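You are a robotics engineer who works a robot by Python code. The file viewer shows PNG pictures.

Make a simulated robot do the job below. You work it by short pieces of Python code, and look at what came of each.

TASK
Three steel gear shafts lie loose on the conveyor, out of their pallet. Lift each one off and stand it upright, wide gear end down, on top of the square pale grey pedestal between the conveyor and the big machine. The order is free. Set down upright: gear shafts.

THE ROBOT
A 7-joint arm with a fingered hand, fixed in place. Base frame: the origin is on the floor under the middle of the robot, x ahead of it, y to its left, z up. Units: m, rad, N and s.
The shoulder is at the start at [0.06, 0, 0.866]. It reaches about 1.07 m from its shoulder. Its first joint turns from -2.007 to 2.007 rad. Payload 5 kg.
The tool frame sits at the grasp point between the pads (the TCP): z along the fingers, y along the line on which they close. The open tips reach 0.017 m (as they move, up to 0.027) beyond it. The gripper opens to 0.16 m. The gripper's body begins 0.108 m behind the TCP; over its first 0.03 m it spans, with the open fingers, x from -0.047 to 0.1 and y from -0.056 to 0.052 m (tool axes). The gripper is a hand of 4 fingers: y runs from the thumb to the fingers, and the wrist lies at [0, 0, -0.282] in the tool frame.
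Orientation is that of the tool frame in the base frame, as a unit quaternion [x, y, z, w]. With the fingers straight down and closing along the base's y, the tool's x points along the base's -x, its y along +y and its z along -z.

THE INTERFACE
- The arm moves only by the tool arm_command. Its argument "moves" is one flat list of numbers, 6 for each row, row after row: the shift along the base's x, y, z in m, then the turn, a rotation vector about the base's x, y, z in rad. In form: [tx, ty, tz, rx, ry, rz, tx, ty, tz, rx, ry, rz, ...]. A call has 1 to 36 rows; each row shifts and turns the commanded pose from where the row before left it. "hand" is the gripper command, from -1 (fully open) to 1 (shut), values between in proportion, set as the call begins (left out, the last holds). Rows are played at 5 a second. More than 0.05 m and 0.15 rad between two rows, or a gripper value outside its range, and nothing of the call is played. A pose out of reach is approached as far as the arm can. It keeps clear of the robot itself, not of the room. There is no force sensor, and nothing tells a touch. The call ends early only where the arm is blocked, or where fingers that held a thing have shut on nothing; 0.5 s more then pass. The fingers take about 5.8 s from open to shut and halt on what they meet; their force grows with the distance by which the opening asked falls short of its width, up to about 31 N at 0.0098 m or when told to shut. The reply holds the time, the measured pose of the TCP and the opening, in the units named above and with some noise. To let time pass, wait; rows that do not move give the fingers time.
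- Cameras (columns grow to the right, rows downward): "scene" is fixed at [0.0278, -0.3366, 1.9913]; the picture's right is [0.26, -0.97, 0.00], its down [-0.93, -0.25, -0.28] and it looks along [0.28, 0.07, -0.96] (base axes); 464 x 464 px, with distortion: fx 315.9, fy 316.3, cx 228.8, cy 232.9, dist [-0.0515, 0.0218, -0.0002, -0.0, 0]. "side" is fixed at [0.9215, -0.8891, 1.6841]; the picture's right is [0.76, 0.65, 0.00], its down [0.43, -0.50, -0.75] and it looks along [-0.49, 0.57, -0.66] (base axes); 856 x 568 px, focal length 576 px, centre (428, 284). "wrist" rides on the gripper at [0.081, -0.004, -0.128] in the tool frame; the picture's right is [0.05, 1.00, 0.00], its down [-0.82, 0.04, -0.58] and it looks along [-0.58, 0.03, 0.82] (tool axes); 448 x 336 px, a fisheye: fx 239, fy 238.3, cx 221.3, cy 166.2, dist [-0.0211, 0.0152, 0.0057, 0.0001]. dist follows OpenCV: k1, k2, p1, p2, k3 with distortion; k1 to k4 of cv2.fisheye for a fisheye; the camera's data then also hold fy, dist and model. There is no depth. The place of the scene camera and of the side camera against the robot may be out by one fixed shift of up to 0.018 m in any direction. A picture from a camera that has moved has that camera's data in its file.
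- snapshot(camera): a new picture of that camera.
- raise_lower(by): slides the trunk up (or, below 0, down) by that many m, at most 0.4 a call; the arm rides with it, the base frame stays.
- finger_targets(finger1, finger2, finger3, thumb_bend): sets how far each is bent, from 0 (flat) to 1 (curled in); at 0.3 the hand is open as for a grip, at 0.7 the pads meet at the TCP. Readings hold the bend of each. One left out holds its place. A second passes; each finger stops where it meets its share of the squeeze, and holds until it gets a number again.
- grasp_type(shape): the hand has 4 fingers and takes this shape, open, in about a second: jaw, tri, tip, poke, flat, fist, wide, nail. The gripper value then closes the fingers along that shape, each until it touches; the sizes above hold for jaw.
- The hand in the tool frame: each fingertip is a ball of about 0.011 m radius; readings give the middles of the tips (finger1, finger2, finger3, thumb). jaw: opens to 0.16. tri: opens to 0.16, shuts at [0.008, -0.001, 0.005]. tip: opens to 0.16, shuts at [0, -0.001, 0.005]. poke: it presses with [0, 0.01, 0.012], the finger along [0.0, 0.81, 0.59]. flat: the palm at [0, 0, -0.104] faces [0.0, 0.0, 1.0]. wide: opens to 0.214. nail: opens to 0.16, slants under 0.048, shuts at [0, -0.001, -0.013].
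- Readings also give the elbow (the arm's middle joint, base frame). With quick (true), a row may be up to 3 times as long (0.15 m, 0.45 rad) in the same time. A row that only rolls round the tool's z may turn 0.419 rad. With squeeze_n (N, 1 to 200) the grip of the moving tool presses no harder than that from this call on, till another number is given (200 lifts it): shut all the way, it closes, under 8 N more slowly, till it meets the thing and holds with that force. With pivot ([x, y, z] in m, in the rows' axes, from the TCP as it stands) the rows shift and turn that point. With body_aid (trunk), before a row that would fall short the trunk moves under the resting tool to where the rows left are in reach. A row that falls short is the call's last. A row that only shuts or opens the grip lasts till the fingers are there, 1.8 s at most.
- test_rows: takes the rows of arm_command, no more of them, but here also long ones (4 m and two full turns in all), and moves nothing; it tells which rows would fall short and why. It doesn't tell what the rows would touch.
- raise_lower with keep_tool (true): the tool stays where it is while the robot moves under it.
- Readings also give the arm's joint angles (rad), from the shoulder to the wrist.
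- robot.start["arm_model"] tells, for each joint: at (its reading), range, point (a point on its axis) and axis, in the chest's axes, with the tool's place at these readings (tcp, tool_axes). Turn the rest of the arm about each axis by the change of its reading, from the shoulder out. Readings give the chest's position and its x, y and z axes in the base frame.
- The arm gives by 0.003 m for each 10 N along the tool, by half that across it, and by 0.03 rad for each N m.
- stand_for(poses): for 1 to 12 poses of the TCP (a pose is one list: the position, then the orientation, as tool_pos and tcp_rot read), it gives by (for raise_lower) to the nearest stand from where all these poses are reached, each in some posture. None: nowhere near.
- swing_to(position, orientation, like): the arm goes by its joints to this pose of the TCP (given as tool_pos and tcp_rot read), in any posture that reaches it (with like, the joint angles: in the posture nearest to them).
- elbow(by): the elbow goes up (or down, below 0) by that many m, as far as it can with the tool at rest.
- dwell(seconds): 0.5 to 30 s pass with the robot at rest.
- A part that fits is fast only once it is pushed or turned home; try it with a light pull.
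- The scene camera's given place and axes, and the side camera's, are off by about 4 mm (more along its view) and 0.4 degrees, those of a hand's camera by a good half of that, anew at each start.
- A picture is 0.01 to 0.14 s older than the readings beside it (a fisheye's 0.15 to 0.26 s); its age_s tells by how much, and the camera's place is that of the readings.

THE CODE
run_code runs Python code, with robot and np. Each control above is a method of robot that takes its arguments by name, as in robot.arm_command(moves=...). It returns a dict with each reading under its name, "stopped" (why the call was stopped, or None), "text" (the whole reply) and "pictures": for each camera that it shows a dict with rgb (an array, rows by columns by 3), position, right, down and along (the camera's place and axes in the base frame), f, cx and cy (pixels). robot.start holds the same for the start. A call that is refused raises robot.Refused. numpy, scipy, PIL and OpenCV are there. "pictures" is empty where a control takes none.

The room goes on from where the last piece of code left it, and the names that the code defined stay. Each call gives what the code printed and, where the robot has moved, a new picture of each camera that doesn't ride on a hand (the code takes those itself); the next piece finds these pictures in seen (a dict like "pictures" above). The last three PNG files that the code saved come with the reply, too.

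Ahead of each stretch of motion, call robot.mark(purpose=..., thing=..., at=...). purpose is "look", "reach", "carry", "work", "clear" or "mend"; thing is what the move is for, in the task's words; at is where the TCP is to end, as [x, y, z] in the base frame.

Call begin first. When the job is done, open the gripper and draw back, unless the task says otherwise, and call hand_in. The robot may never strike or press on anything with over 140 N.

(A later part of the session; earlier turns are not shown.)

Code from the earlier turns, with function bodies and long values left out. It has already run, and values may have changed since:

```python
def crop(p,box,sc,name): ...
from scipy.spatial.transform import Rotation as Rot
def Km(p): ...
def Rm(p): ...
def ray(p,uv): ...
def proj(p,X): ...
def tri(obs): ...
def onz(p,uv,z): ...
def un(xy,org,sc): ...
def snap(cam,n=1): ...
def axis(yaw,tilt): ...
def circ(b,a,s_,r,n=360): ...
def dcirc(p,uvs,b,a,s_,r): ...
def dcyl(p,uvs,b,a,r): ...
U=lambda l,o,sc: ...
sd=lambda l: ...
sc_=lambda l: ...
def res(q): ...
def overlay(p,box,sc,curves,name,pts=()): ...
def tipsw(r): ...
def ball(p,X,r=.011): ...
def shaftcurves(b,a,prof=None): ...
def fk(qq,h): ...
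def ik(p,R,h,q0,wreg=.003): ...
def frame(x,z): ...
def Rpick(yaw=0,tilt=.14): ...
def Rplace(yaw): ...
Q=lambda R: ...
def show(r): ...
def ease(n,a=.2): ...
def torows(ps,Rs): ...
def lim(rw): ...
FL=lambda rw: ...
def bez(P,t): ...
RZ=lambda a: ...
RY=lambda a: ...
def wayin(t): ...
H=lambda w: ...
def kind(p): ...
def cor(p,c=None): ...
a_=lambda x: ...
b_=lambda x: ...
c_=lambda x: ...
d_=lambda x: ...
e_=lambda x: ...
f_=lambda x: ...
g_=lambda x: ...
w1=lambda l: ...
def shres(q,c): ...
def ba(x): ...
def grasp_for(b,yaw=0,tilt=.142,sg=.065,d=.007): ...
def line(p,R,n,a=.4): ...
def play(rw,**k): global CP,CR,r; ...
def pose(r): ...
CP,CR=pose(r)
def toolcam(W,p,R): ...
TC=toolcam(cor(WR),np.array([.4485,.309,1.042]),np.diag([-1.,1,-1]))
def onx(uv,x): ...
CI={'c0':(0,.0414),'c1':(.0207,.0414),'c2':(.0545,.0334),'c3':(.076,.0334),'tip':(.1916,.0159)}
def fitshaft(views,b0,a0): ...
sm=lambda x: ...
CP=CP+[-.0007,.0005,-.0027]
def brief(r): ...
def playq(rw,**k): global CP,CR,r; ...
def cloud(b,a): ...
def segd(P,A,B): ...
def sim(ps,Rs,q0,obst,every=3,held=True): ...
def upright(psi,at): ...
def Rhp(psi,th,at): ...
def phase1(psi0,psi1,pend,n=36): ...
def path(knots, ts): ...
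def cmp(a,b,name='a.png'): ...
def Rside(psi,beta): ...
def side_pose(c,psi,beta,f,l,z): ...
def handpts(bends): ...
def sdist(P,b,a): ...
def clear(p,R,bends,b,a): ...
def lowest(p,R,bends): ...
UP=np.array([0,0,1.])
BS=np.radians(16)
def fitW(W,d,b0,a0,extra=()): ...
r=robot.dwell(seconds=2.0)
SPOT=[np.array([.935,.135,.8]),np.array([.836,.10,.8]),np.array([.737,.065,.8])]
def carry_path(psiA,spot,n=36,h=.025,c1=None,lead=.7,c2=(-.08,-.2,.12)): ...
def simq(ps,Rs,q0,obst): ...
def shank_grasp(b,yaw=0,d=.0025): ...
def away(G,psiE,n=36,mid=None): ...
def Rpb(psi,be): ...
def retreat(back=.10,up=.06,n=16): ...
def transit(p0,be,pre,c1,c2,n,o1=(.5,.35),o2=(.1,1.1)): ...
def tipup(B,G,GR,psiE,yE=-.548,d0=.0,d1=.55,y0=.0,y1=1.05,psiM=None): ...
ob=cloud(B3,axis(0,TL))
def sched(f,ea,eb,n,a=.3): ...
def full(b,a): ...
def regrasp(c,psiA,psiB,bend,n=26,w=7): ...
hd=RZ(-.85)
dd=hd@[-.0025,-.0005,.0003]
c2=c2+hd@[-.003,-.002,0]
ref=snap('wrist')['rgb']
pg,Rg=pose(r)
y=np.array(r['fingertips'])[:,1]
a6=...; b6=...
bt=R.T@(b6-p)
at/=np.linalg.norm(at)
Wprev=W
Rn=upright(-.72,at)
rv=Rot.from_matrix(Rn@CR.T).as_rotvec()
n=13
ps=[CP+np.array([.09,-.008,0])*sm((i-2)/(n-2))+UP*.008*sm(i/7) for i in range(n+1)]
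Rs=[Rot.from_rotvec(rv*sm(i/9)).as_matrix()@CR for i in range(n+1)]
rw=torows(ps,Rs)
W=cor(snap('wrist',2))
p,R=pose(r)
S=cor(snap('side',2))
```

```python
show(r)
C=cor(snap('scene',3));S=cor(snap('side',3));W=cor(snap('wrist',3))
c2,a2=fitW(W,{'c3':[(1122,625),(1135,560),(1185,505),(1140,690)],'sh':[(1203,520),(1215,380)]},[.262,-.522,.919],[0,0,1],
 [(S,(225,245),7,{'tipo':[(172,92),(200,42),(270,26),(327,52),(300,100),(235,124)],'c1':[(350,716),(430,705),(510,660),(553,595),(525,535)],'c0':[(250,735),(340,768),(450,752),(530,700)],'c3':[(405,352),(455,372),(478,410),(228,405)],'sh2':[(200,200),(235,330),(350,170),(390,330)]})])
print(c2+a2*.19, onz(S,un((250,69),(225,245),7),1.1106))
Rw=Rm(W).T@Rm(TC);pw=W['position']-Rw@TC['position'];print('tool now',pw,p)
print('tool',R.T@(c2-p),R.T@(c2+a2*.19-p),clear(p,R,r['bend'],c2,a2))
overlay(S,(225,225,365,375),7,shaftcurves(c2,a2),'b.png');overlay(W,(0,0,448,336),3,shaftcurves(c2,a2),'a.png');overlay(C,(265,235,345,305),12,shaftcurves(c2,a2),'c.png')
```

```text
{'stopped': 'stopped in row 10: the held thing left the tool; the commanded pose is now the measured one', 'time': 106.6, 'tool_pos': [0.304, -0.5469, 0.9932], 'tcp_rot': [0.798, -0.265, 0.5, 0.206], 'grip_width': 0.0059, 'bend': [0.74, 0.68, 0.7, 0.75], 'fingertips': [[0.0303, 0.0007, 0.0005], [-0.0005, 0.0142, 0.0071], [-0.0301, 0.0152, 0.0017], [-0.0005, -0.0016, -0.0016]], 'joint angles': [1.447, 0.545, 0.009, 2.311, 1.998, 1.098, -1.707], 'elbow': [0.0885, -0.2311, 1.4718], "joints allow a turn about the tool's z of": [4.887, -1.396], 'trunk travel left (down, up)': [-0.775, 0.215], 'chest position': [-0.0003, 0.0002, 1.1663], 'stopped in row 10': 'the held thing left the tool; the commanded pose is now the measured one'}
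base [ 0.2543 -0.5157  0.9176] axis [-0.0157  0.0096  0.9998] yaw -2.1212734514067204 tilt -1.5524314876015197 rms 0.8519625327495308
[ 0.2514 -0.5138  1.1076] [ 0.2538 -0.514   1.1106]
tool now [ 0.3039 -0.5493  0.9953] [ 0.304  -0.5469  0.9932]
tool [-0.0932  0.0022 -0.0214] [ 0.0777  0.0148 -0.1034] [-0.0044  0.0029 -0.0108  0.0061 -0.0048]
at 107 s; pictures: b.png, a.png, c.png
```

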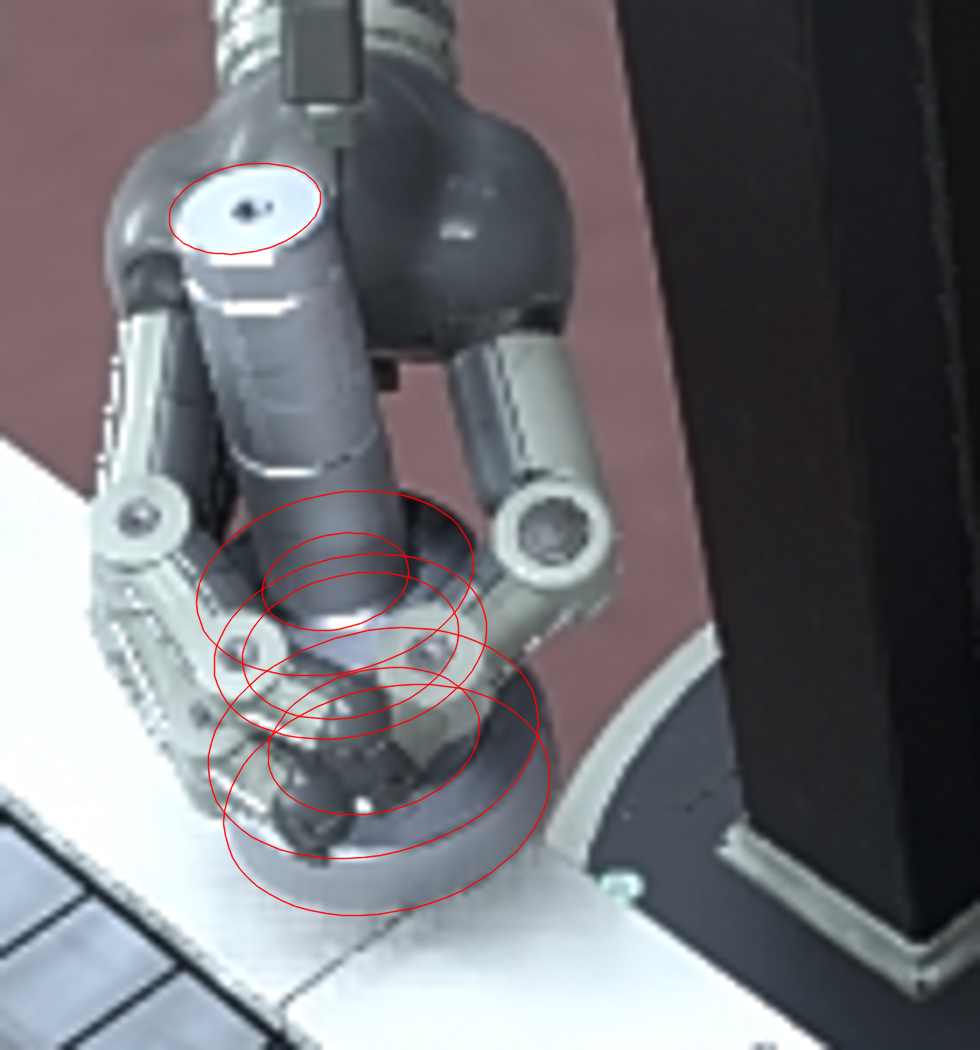

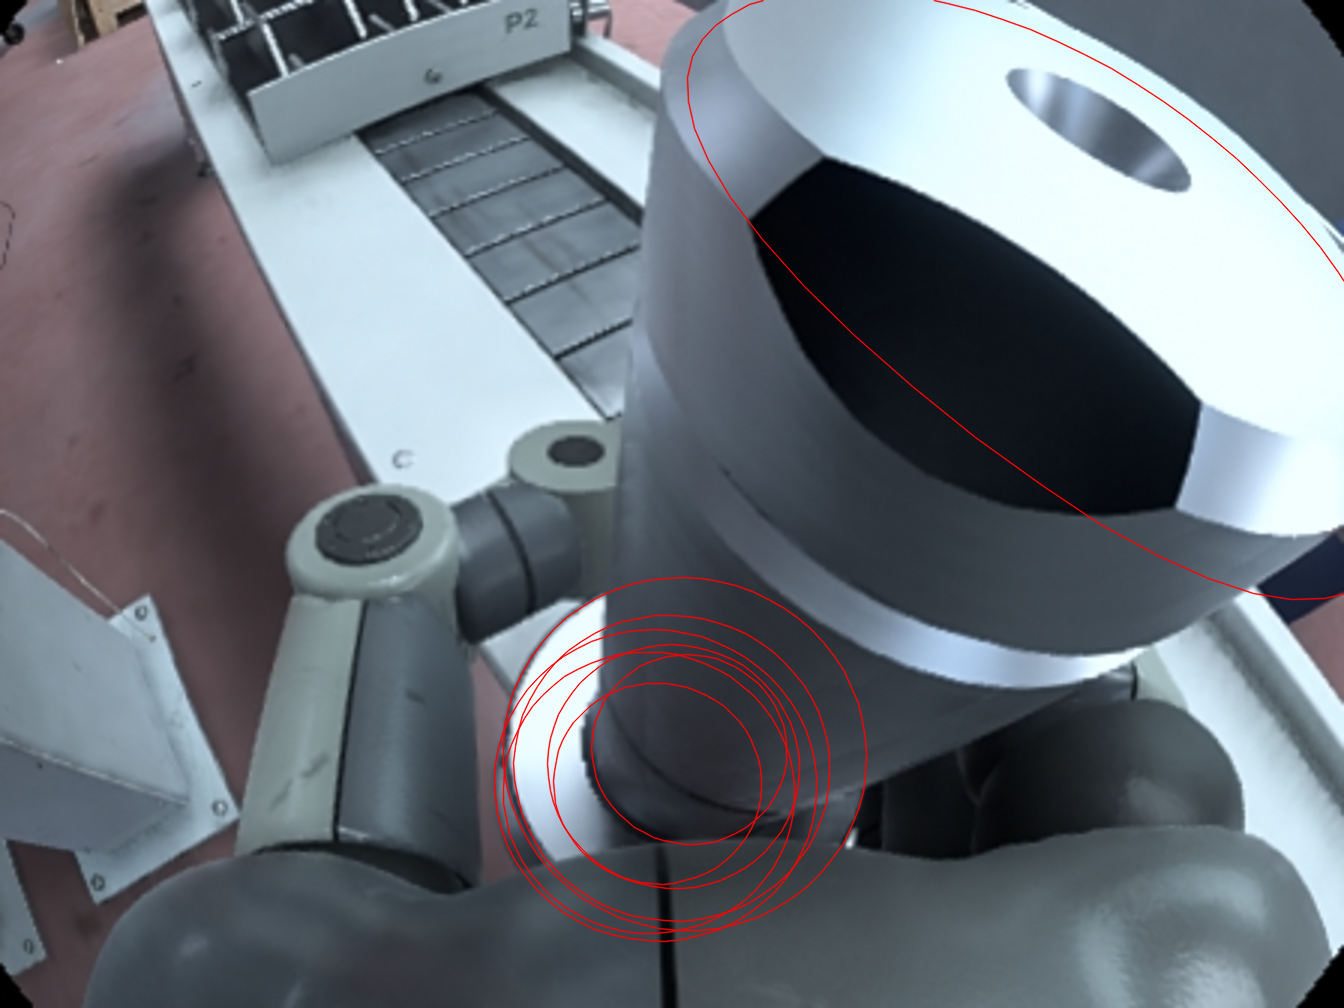

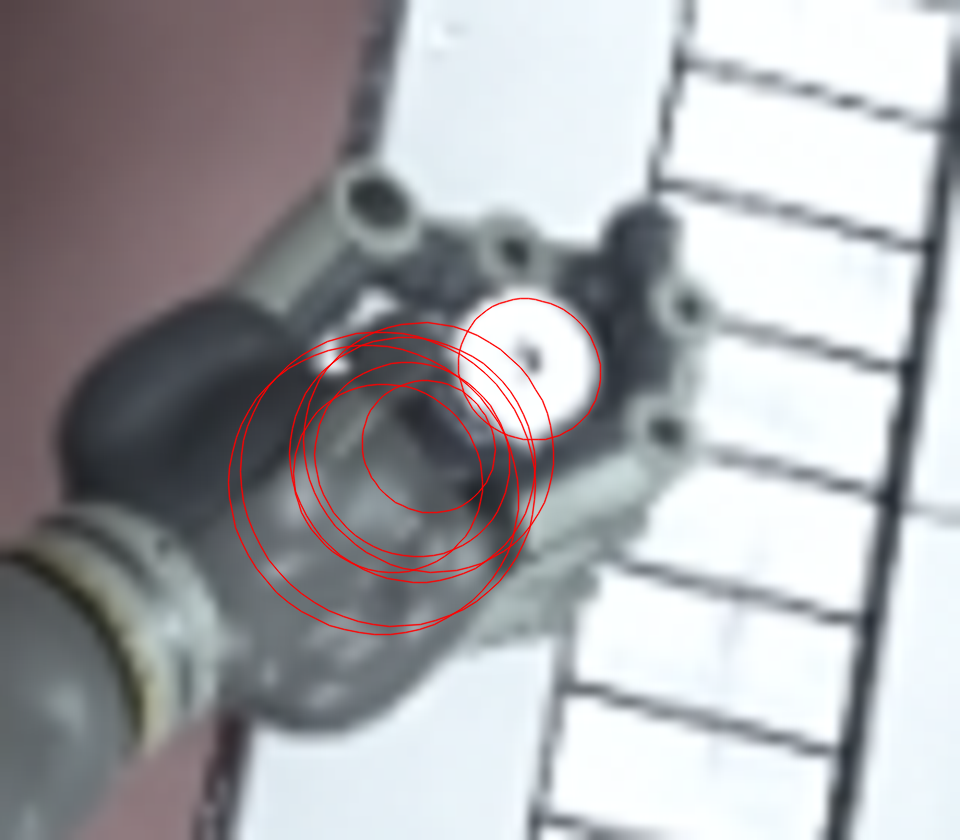

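```python
c2=np.array([.2538,-.5148,.919])
CP=(pw+p)/2;CR=R.copy()
be=-np.arcsin(R[2,2]);psiA=np.arctan2(R[1,2],R[0,2]);d=RZ(psiA).T@(CP-c2);print(be,psiA,d)
dR=Rot.from_matrix(Rpb(psiA,be).T@R).as_rotvec()
piv=c2+RZ(psiA)@[.03,-.015,.068];pl=R.T@(piv-CP);n=14
Rs=[Rpb(psiA,be+(BS-be)*sm(i/12))@Rot.from_rotvec(dR*(1-sm(i/12))).as_matrix() for i in range(n+1)]
ps=[piv+RZ(psiA)@np.array([-.008*sm((i-7)/7),-.004*sm(i/6),0])-R_@pl for i,R_ in enumerate(Rs)]
for i in range(0,n+1,2): print(i,clear(ps[i],Rs[i],np.maximum(np.array(r['bend'])-.069*.2*max(i-1,0),.445),c2,UP),sdist((ps[i]+Rs[i]@np.array([.081,-.004,-.128]))[None],c2,UP))
rw=torows(ps,Rs);print(lim(rw),ps[-1]);Qs,c=simq(ps,Rs,r['joint angles'],ob)
```

```text
0.42773939444925196 -0.7114305216369522 [0.0597 0.0075 0.0753]
0 [-0.0027  0.0045 -0.0092  0.0056 -0.0037] [0.0152]
2 [-0.0006  0.0067 -0.0066  0.005  -0.0027] [0.0152]
4 [ 0.0035  0.011  -0.0021  0.0041  0.0001] [0.0157]
6 [0.0072 0.0135 0.0012 0.005  0.0037] [0.0179]
8 [0.0101 0.0153 0.0033 0.0087 0.0071] [0.0215]
10 [0.0135 0.0165 0.0064 0.0098 0.0121] [0.027]
12 [0.0167 0.0178 0.0096 0.011  0.0163] [0.0314]
14 [0.0187 0.0198 0.0117 0.0131 0.0179] [0.0329]
(14, np.float64(0.0018), np.float64(0.0203)) [ 0.2936 -0.5463  1.0001]
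qmin [ 1.45  0.54  0.01  2.31  1.92  1.09 -1.82] qmax [ 1.53  0.62  0.04  2.33  1.99  1.35 -1.7 ] dq 0.031 clear [ 0.155  0.135  0.149 -0.   ]
at 107 s; pictures: none, as the robot has not moved
```

```python
robot.mark(purpose="mend",thing="second gear shaft",at=[0.25,-0.512,0.963])
playq(rw,hand=H(.11));p,R=pose(r)
robot.snapshot(camera='wrist');C=cor(snap('scene',2));S=cor(snap('side',3));W=cor(snap('wrist',4))
Rw=Rm(W).T@Rm(TC);pw=W['position']-Rw@TC['position'];print('tool now',pw,p,CP)
overlay(S,(205,225,345,375),7,shaftcurves(c2,UP),'b.png');overlay(W,(0,0,448,336),3,shaftcurves(c2,UP),'a.png');overlay(C,(265,235,345,305),12,shaftcurves(c2,UP),'c.png')
```

```text
109.6 None err [ 0.0019  0.0031 -0.003 ] [ 0.0052  0.0082 -0.0011] y [ 0.0654  0.0665  0.0661 -0.0686] z [0.0071 0.0061 0.0062 0.0038] [0.43, 0.42, 0.42, 0.42]
tool now [ 0.2967 -0.5433  0.9994] [ 0.2955 -0.5432  0.9971] [ 0.2936 -0.5463  1.0001]
at 110 s; pictures: scene, side, b.png, a.png, c.png
```

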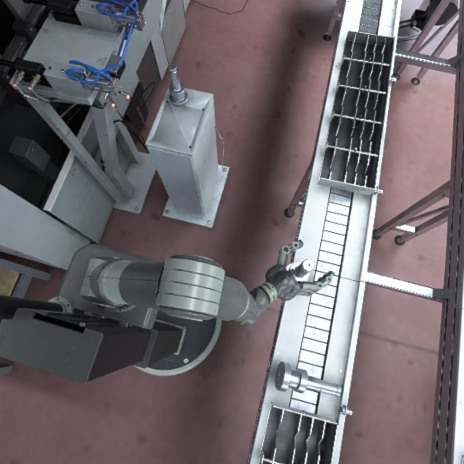

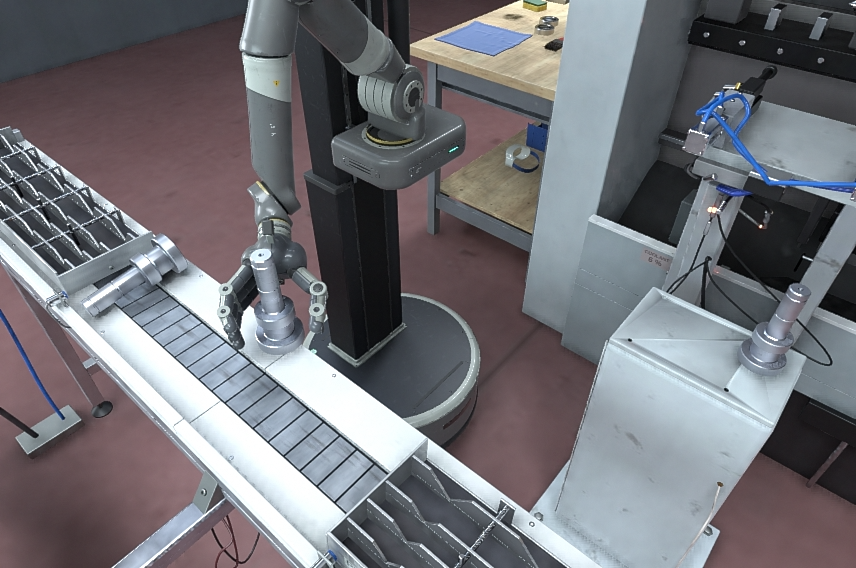

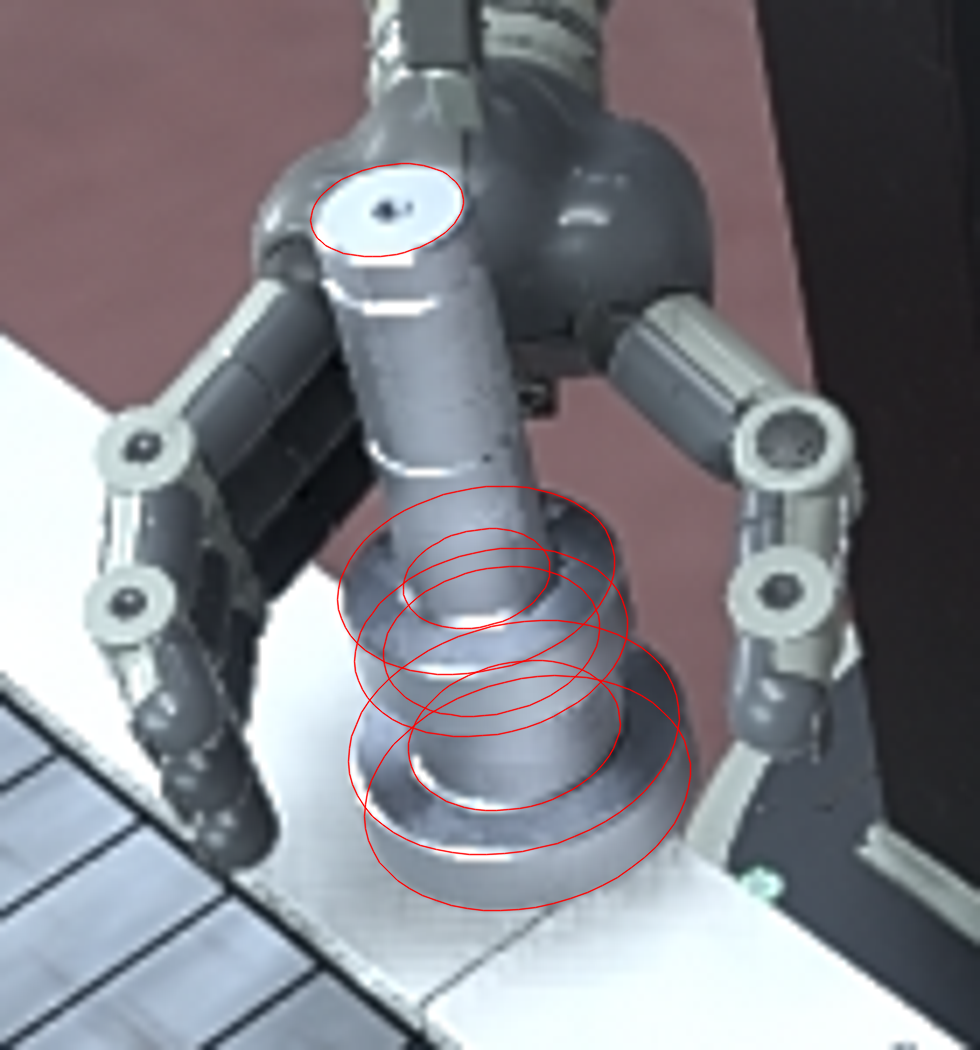

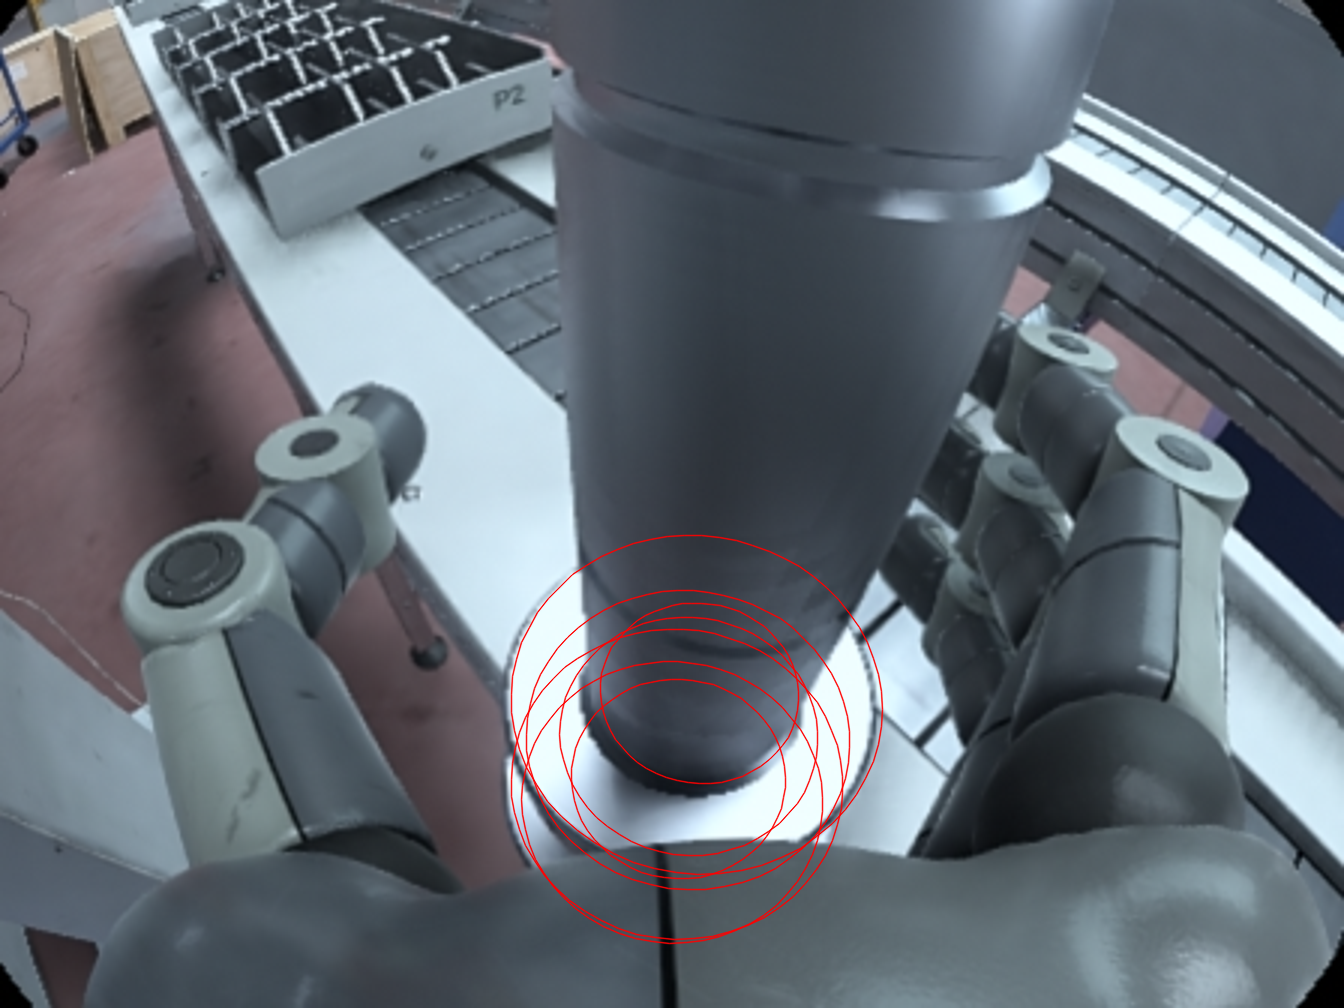

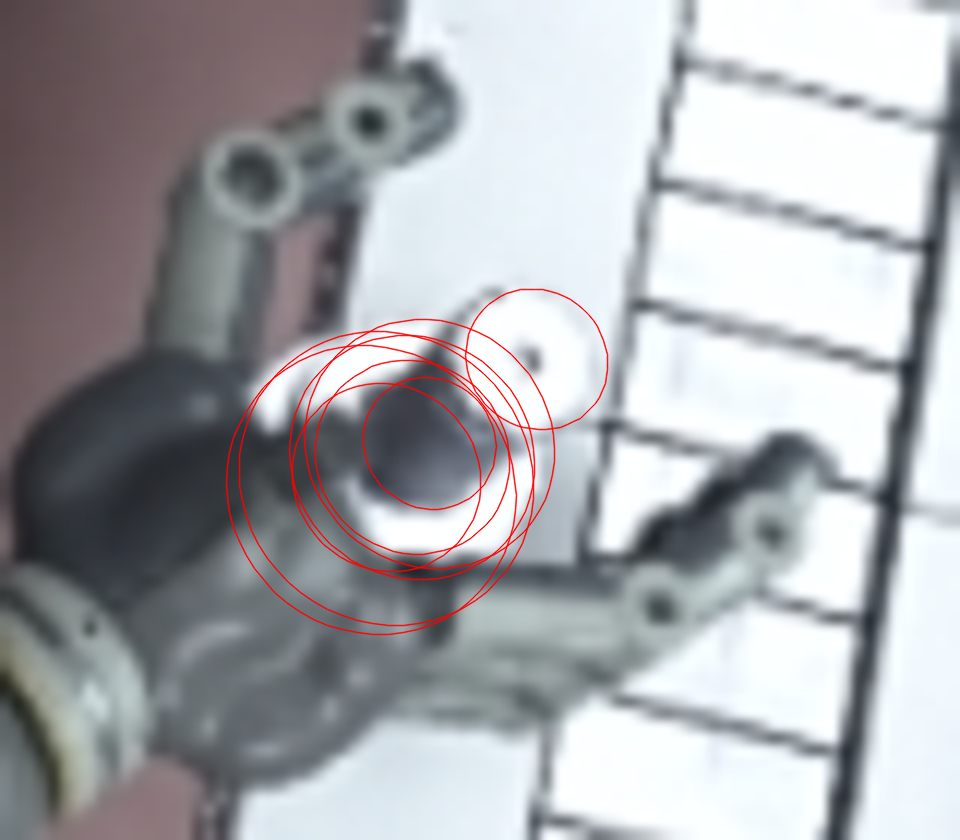

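```python
CP=(pw+p)/2;CR=R.copy();c2=np.array([.2538,-.5138,.919])
psi2=-.75
pe,Re=side_pose(c2,psi2,BS,-.0055,-.001,.9625);n=10;rv=Rot.from_matrix(Re@CR.T).as_rotvec()
ps=[np.r_[(CP+(pe-CP)*sm(i/8))[:2],CP[2]+(pe[2]-CP[2])*sm((i-2)/8)] for i in range(n+1)];Rs=[Rot.from_rotvec(rv*sm(i/8)).as_matrix()@CR for i in range(n+1)]
cl=np.array([clear(p_,R_,[.435]*4,c2,UP).min() for p_,R_ in zip(ps,Rs)]);print(cl)
rw=torows(ps,Rs);t=robot.test_rows(moves=FL(rw))['text'];print(t);Qs,c=simq(ps,Rs,r['joint angles'],ob)
def look_tool(n=4):
    robot.snapshot(camera='wrist');W=cor(snap('wrist',n));T=dict(TC);T['rgb']=W['rgb'];return W,T
if cl.min()>.008 and t.startswith('every'):
    playq(rw,hand=H(.105));p,R=pose(r)
    W,T=look_tool();S=cor(snap('side',3))
    crop(W,(130,0,320,260),5,'a.png')
    overlay(W,(0,0,448,336),3,shaftcurves(c2,UP)+[ball(W,X) for X in tipsw(r)],'c.png')
    overlay(S,(205,225,345,375),7,shaftcurves(c2,UP)+[ball(S,X) for X in tipsw(r)],'b.png')
```

```text
[0.012  0.0135 0.0177 0.0192 0.02   0.0158 0.0126 0.0118 0.0121 0.0121
 0.0121]
every row is in reach
fingertips at the last pose, as now bent (base frame): [[0.215, -0.568, 0.989], [0.207, -0.563, 0.96], [0.202, -0.557, 0.931], [0.298, -0.464, 0.961]]
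qmin [ 1.51  0.61  0.    2.34  1.84  1.35 -2.01] qmax [ 1.6   0.71  0.03  2.43  1.94  1.52 -1.82] dq 0.033 clear [ 0.138  0.125  0.153 -0.   ]
111.9 None err [-0.0013  0.0006 -0.0006] [ 0.001  -0.0053  0.0011] y [ 0.063   0.0632  0.061  -0.0642] z [0.007  0.0066 0.0057 0.0036] [0.44, 0.44, 0.44, 0.44]
at 112 s; pictures: scene, side, a.png, c.png, b.png
```

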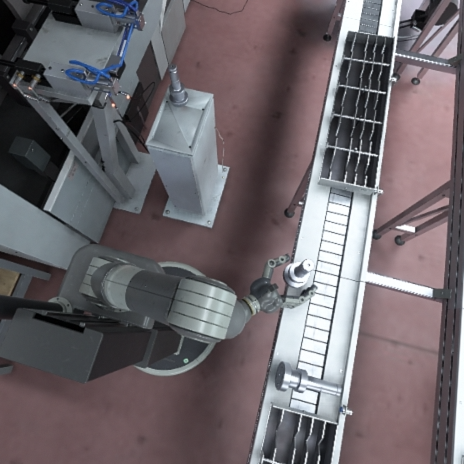

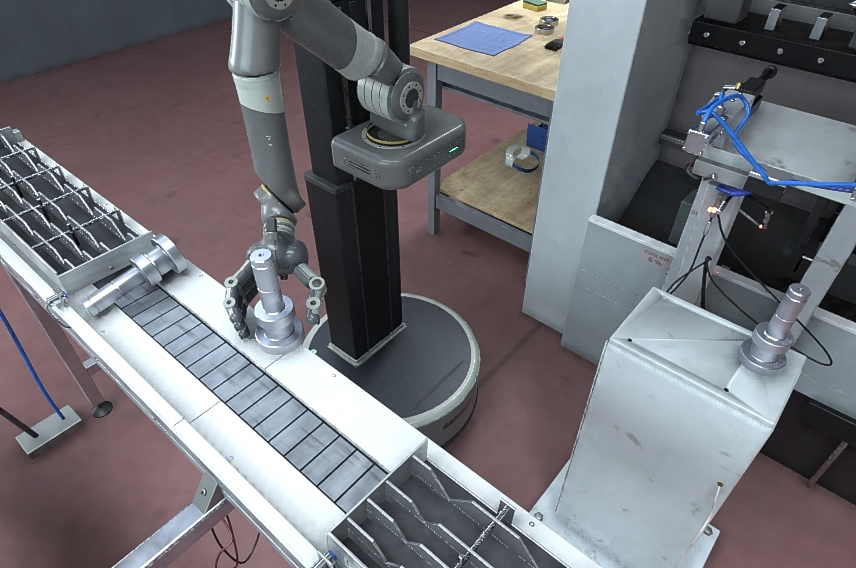

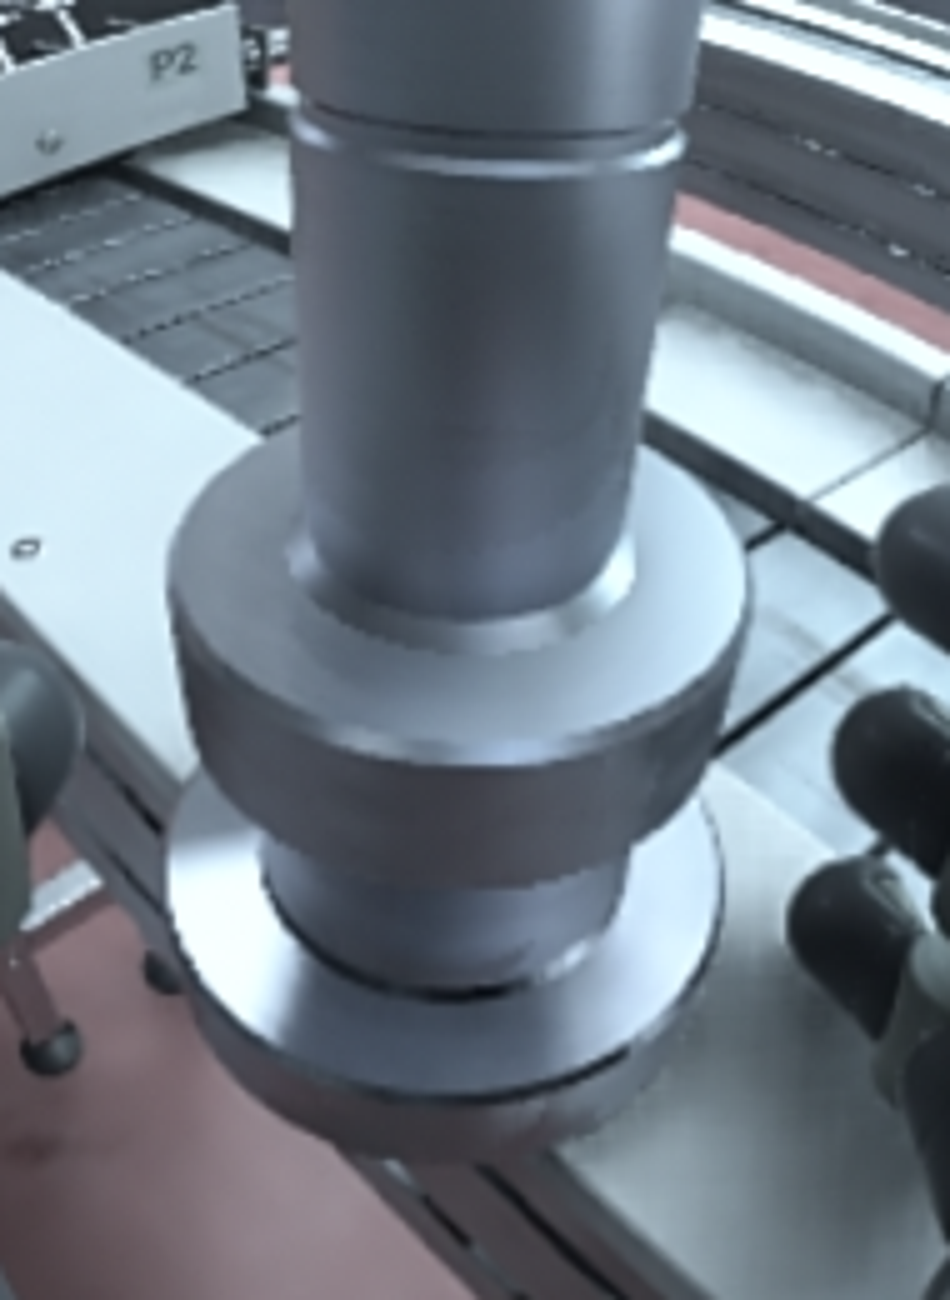

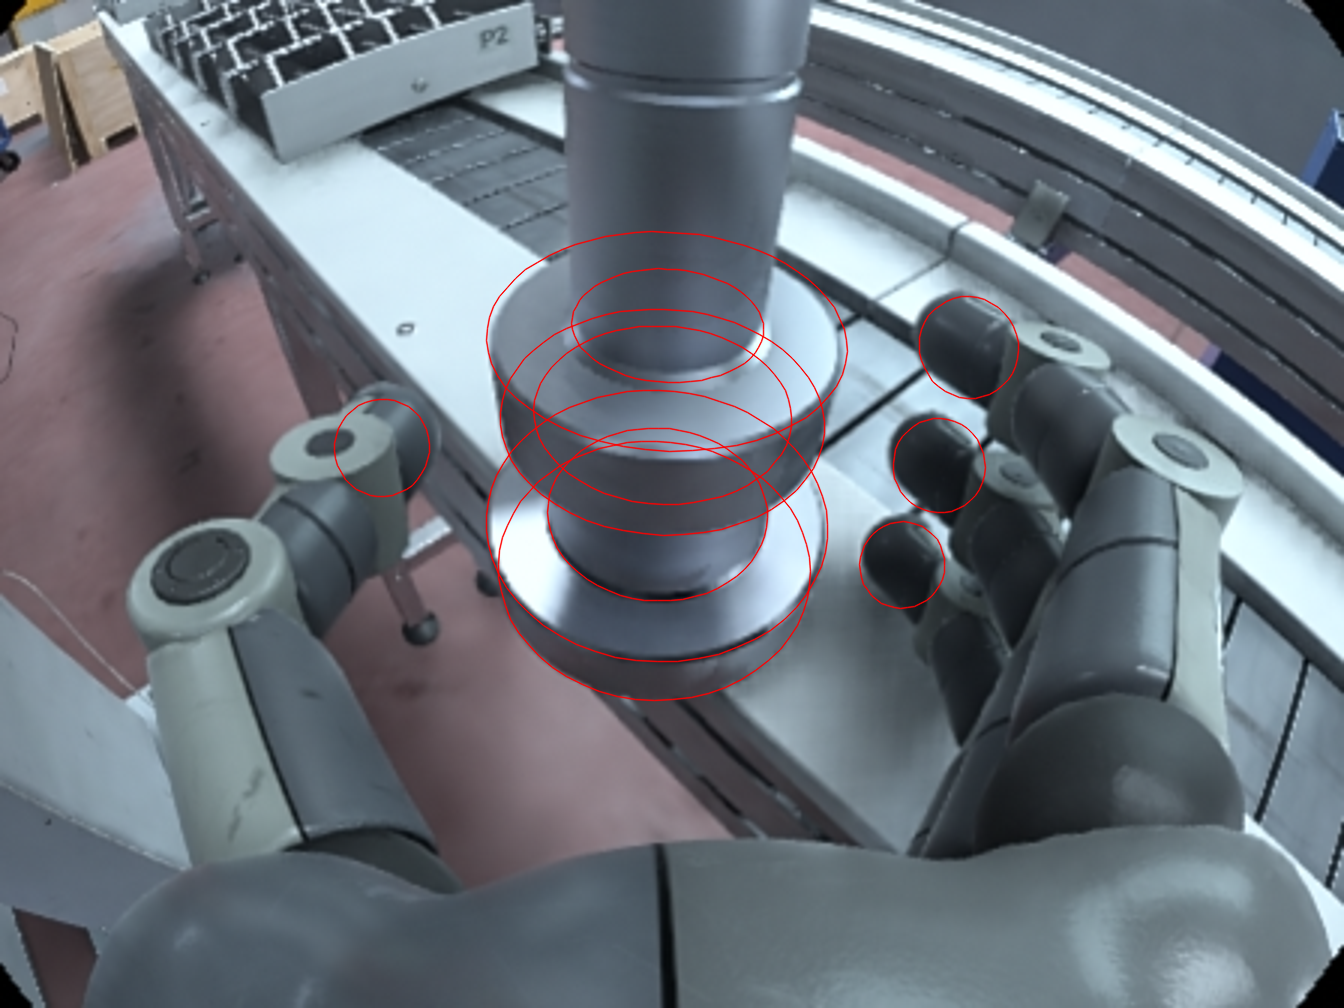

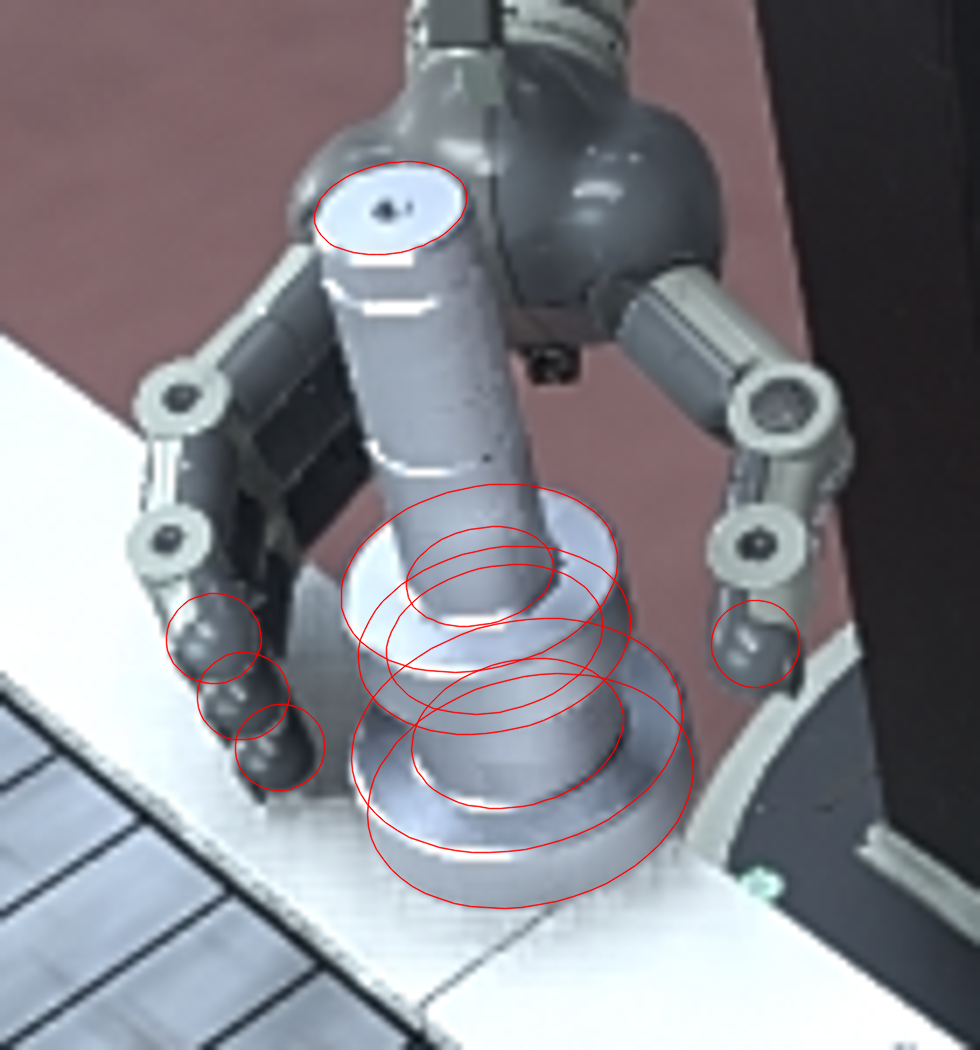

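```python
playq(np.zeros((2,6)),hand=1)
ref=snap('wrist')['rgb'];pg,Rg=pose(r);bt=Rg.T@(c2-pg);at=Rg.T@UP;print(bt,at)
y=np.array(r['fingertips'])[:,1]
if r['stopped'] is None and .063<y[1]-y[3]<.073:
    robot.mark(purpose="carry",thing="second gear shaft",at=FL(SPOT[1]+[0,0,.046]))
    n=15;ps=[CP+np.array([0,-.028,0])*sm(i/9)+UP*(.002*sm(i/4)+.018*sm((i-6)/9)) for i in range(n+1)]
    playq(torows(ps,[CR]*(n+1)))
W,T=look_tool(2);cmp(ref,W['rgb'])
p,R=pose(r);S=cor(snap('side',2))
overlay(S,(200,220,340,370),7,shaftcurves(p+R@bt,R@at),'b.png')
```

```text
114.9 None err [-0.0008  0.0001 -0.0007] [ 0.0021 -0.0057 -0.0004] y [ 0.038   0.0327  0.0478 -0.0379] z [0.0061 0.005  0.006  0.0041] [0.56, 0.59, 0.51, 0.57]
[-0.0395 -0.0012  0.0176] [ 0.962  -0.0055 -0.273 ]
119.1 None err [-0.0011  0.0009  0.0001] [ 0.0011 -0.0006 -0.0003] y [ 0.038   0.0319  0.0458 -0.0387] z [0.0068 0.0058 0.0064 0.0036] [0.56, 0.59, 0.52, 0.57]
at 119 s; pictures: scene, side, a.png, b.png
```

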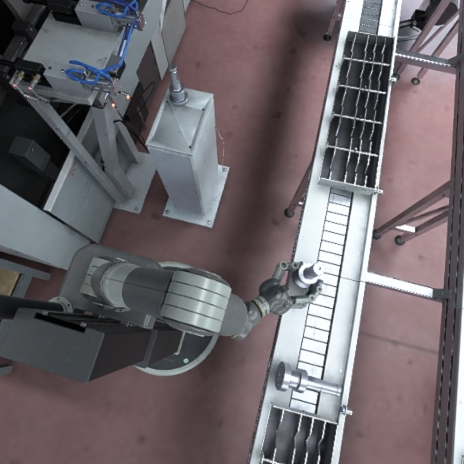

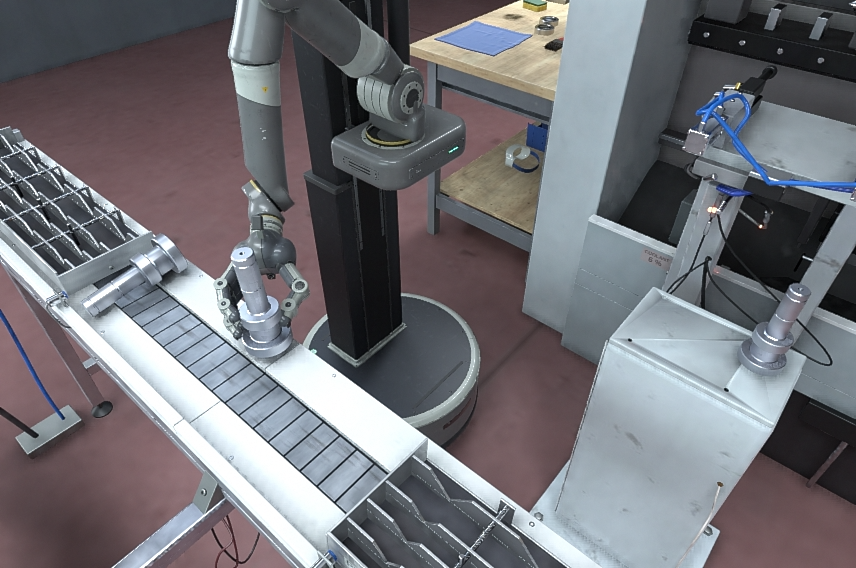

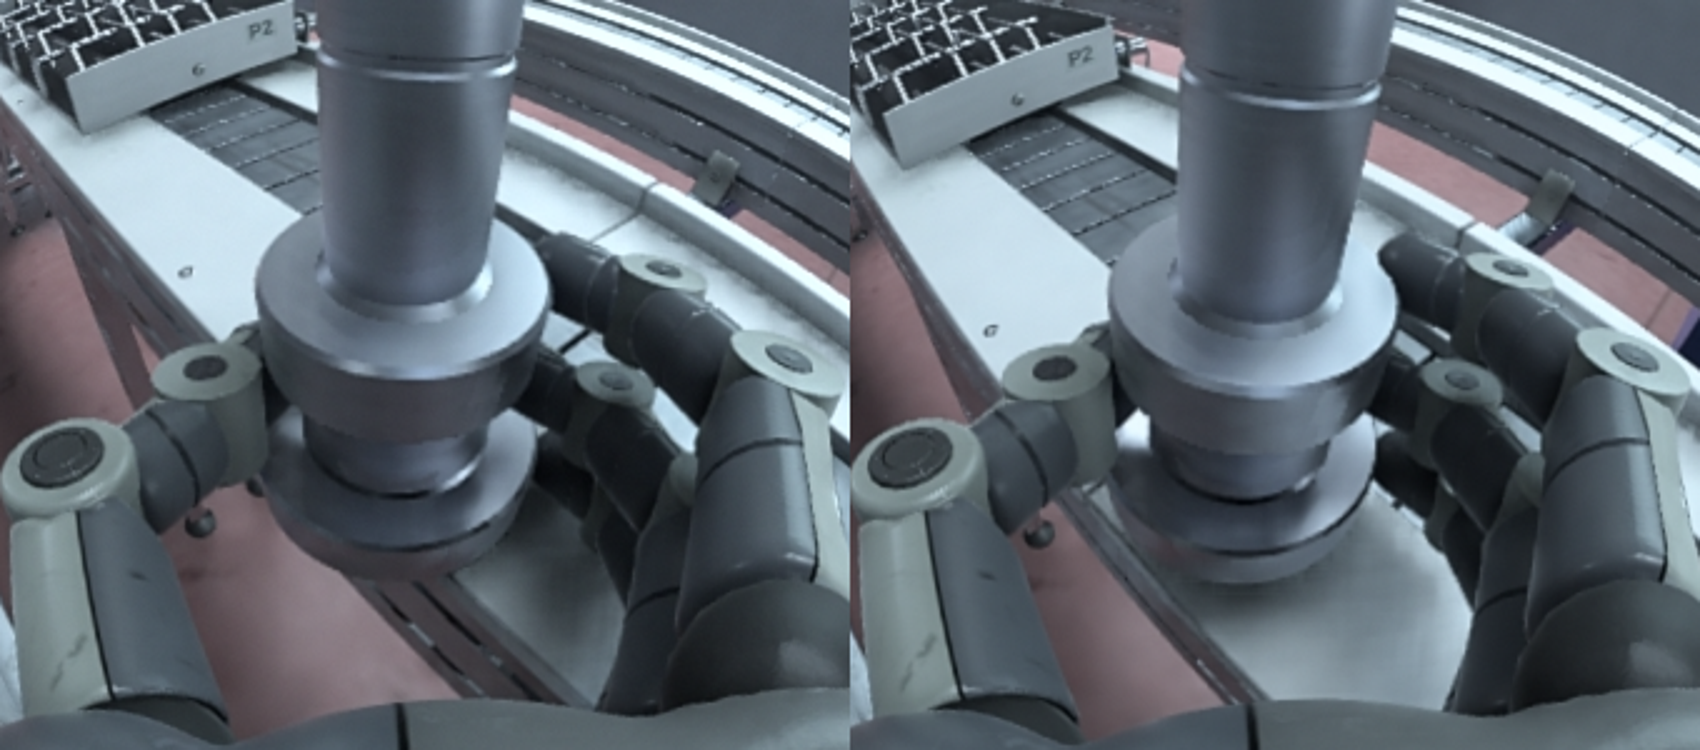

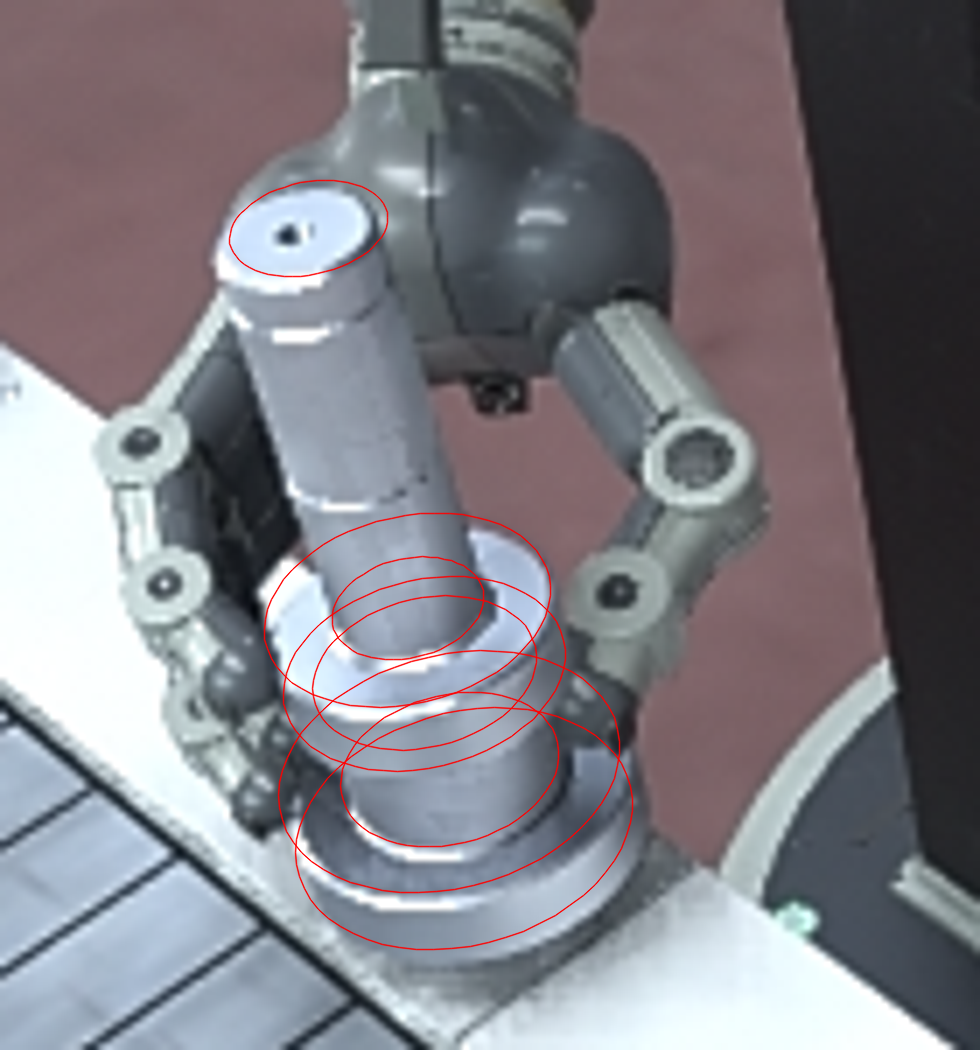

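```python
b6,a6=fitW(W,{'c3':[(1108,305),(1135,248),(1140,360),(1200,390),(1260,398),(1330,385),(1385,345),(1398,305),(1380,258)],'c2':[(1140,412),(1190,446),(1250,457),(1320,442),(1365,408)],'c1':[(1112,490),(1160,535),(1240,555),(1320,530),(1373,455)],'c0':[(1150,555),(1235,582),(1310,563)],'sh':[(1181,120),(1179,250),(1375,125),(1349,260)],'neck':[(1150,440),(1332,450)]},p+R@bt,R@at,
 [(S,(200,220),7,{'tipo':[(215,262),(245,205),(315,186),(374,225),(345,272),(270,293)],'c1':[(300,860),(345,897),(410,907),(510,885),(600,820)],'c0':[(345,938),(440,963),(550,930),(630,850)]})])
bt=R.T@(b6-p);at=R.T@a6
print('tool',bt,at,'neck',bt+at*.043,'clear',clear(p,R,r['bend'],b6,a6),'low',cloud(b6,a6)[:,2].min(),'ball s',(np.array(r['fingertips'])-bt)@at)
Wprev=W
Rn=upright(-.55,at);rv=Rot.from_matrix(Rn@CR.T).as_rotvec();n=14
ps=[CP+np.array([.14,-.002,0])*sm(i/n)+UP*.004*sm(i/7) for i in range(n+1)];Rs=[Rot.from_rotvec(rv*sm(i/n)).as_matrix()@CR for i in range(n+1)]
rw=torows(ps,Rs);Qs,c=simq(ps,Rs,r['joint angles'],ob)
playq(rw)
W,T=look_tool(2);cmp(Wprev['rgb'],W['rgb'])
p,R=pose(r);S=cor(snap('side',2));print(p+R@bt)
overlay(S,(245,265,385,415),7,shaftcurves(p+R@bt,R@at),'b.png')
```

```text
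base [ 0.2571 -0.5408  0.9353] axis [-0.0498 -0.0073  0.9987] yaw -1.4260825884900294 tilt -1.52040959438957 rms 1.0753180422452746
tool [-0.0431 -0.004   0.0213] [ 0.9513  0.0381 -0.3059] neck [-0.0022 -0.0023  0.0082] clear [-0.0042 -0.0038 -0.0018 -0.004   0.0703] low 0.9332595466987169 ball s [0.0754 0.0473 0.0186 0.0453]
qmin [ 1.39  0.65 -0.02  2.2   1.85  1.23 -1.88] qmax [ 1.58  0.67  0.07  2.36  1.94  1.45 -1.77] dq 0.022 clear [ 0.125  0.111  0.136 -0.   ]
123.0 None err [-0.0002 -0.0001  0.0002] [ 0.0025 -0.004  -0.0003] y [ 0.038   0.0319  0.0458 -0.0387] z [0.0068 0.0058 0.0064 0.0036] [0.56, 0.59, 0.52, 0.57]
[ 0.3963 -0.5426  0.9391]
at 123 s; pictures: scene, side, a.png, b.png
```

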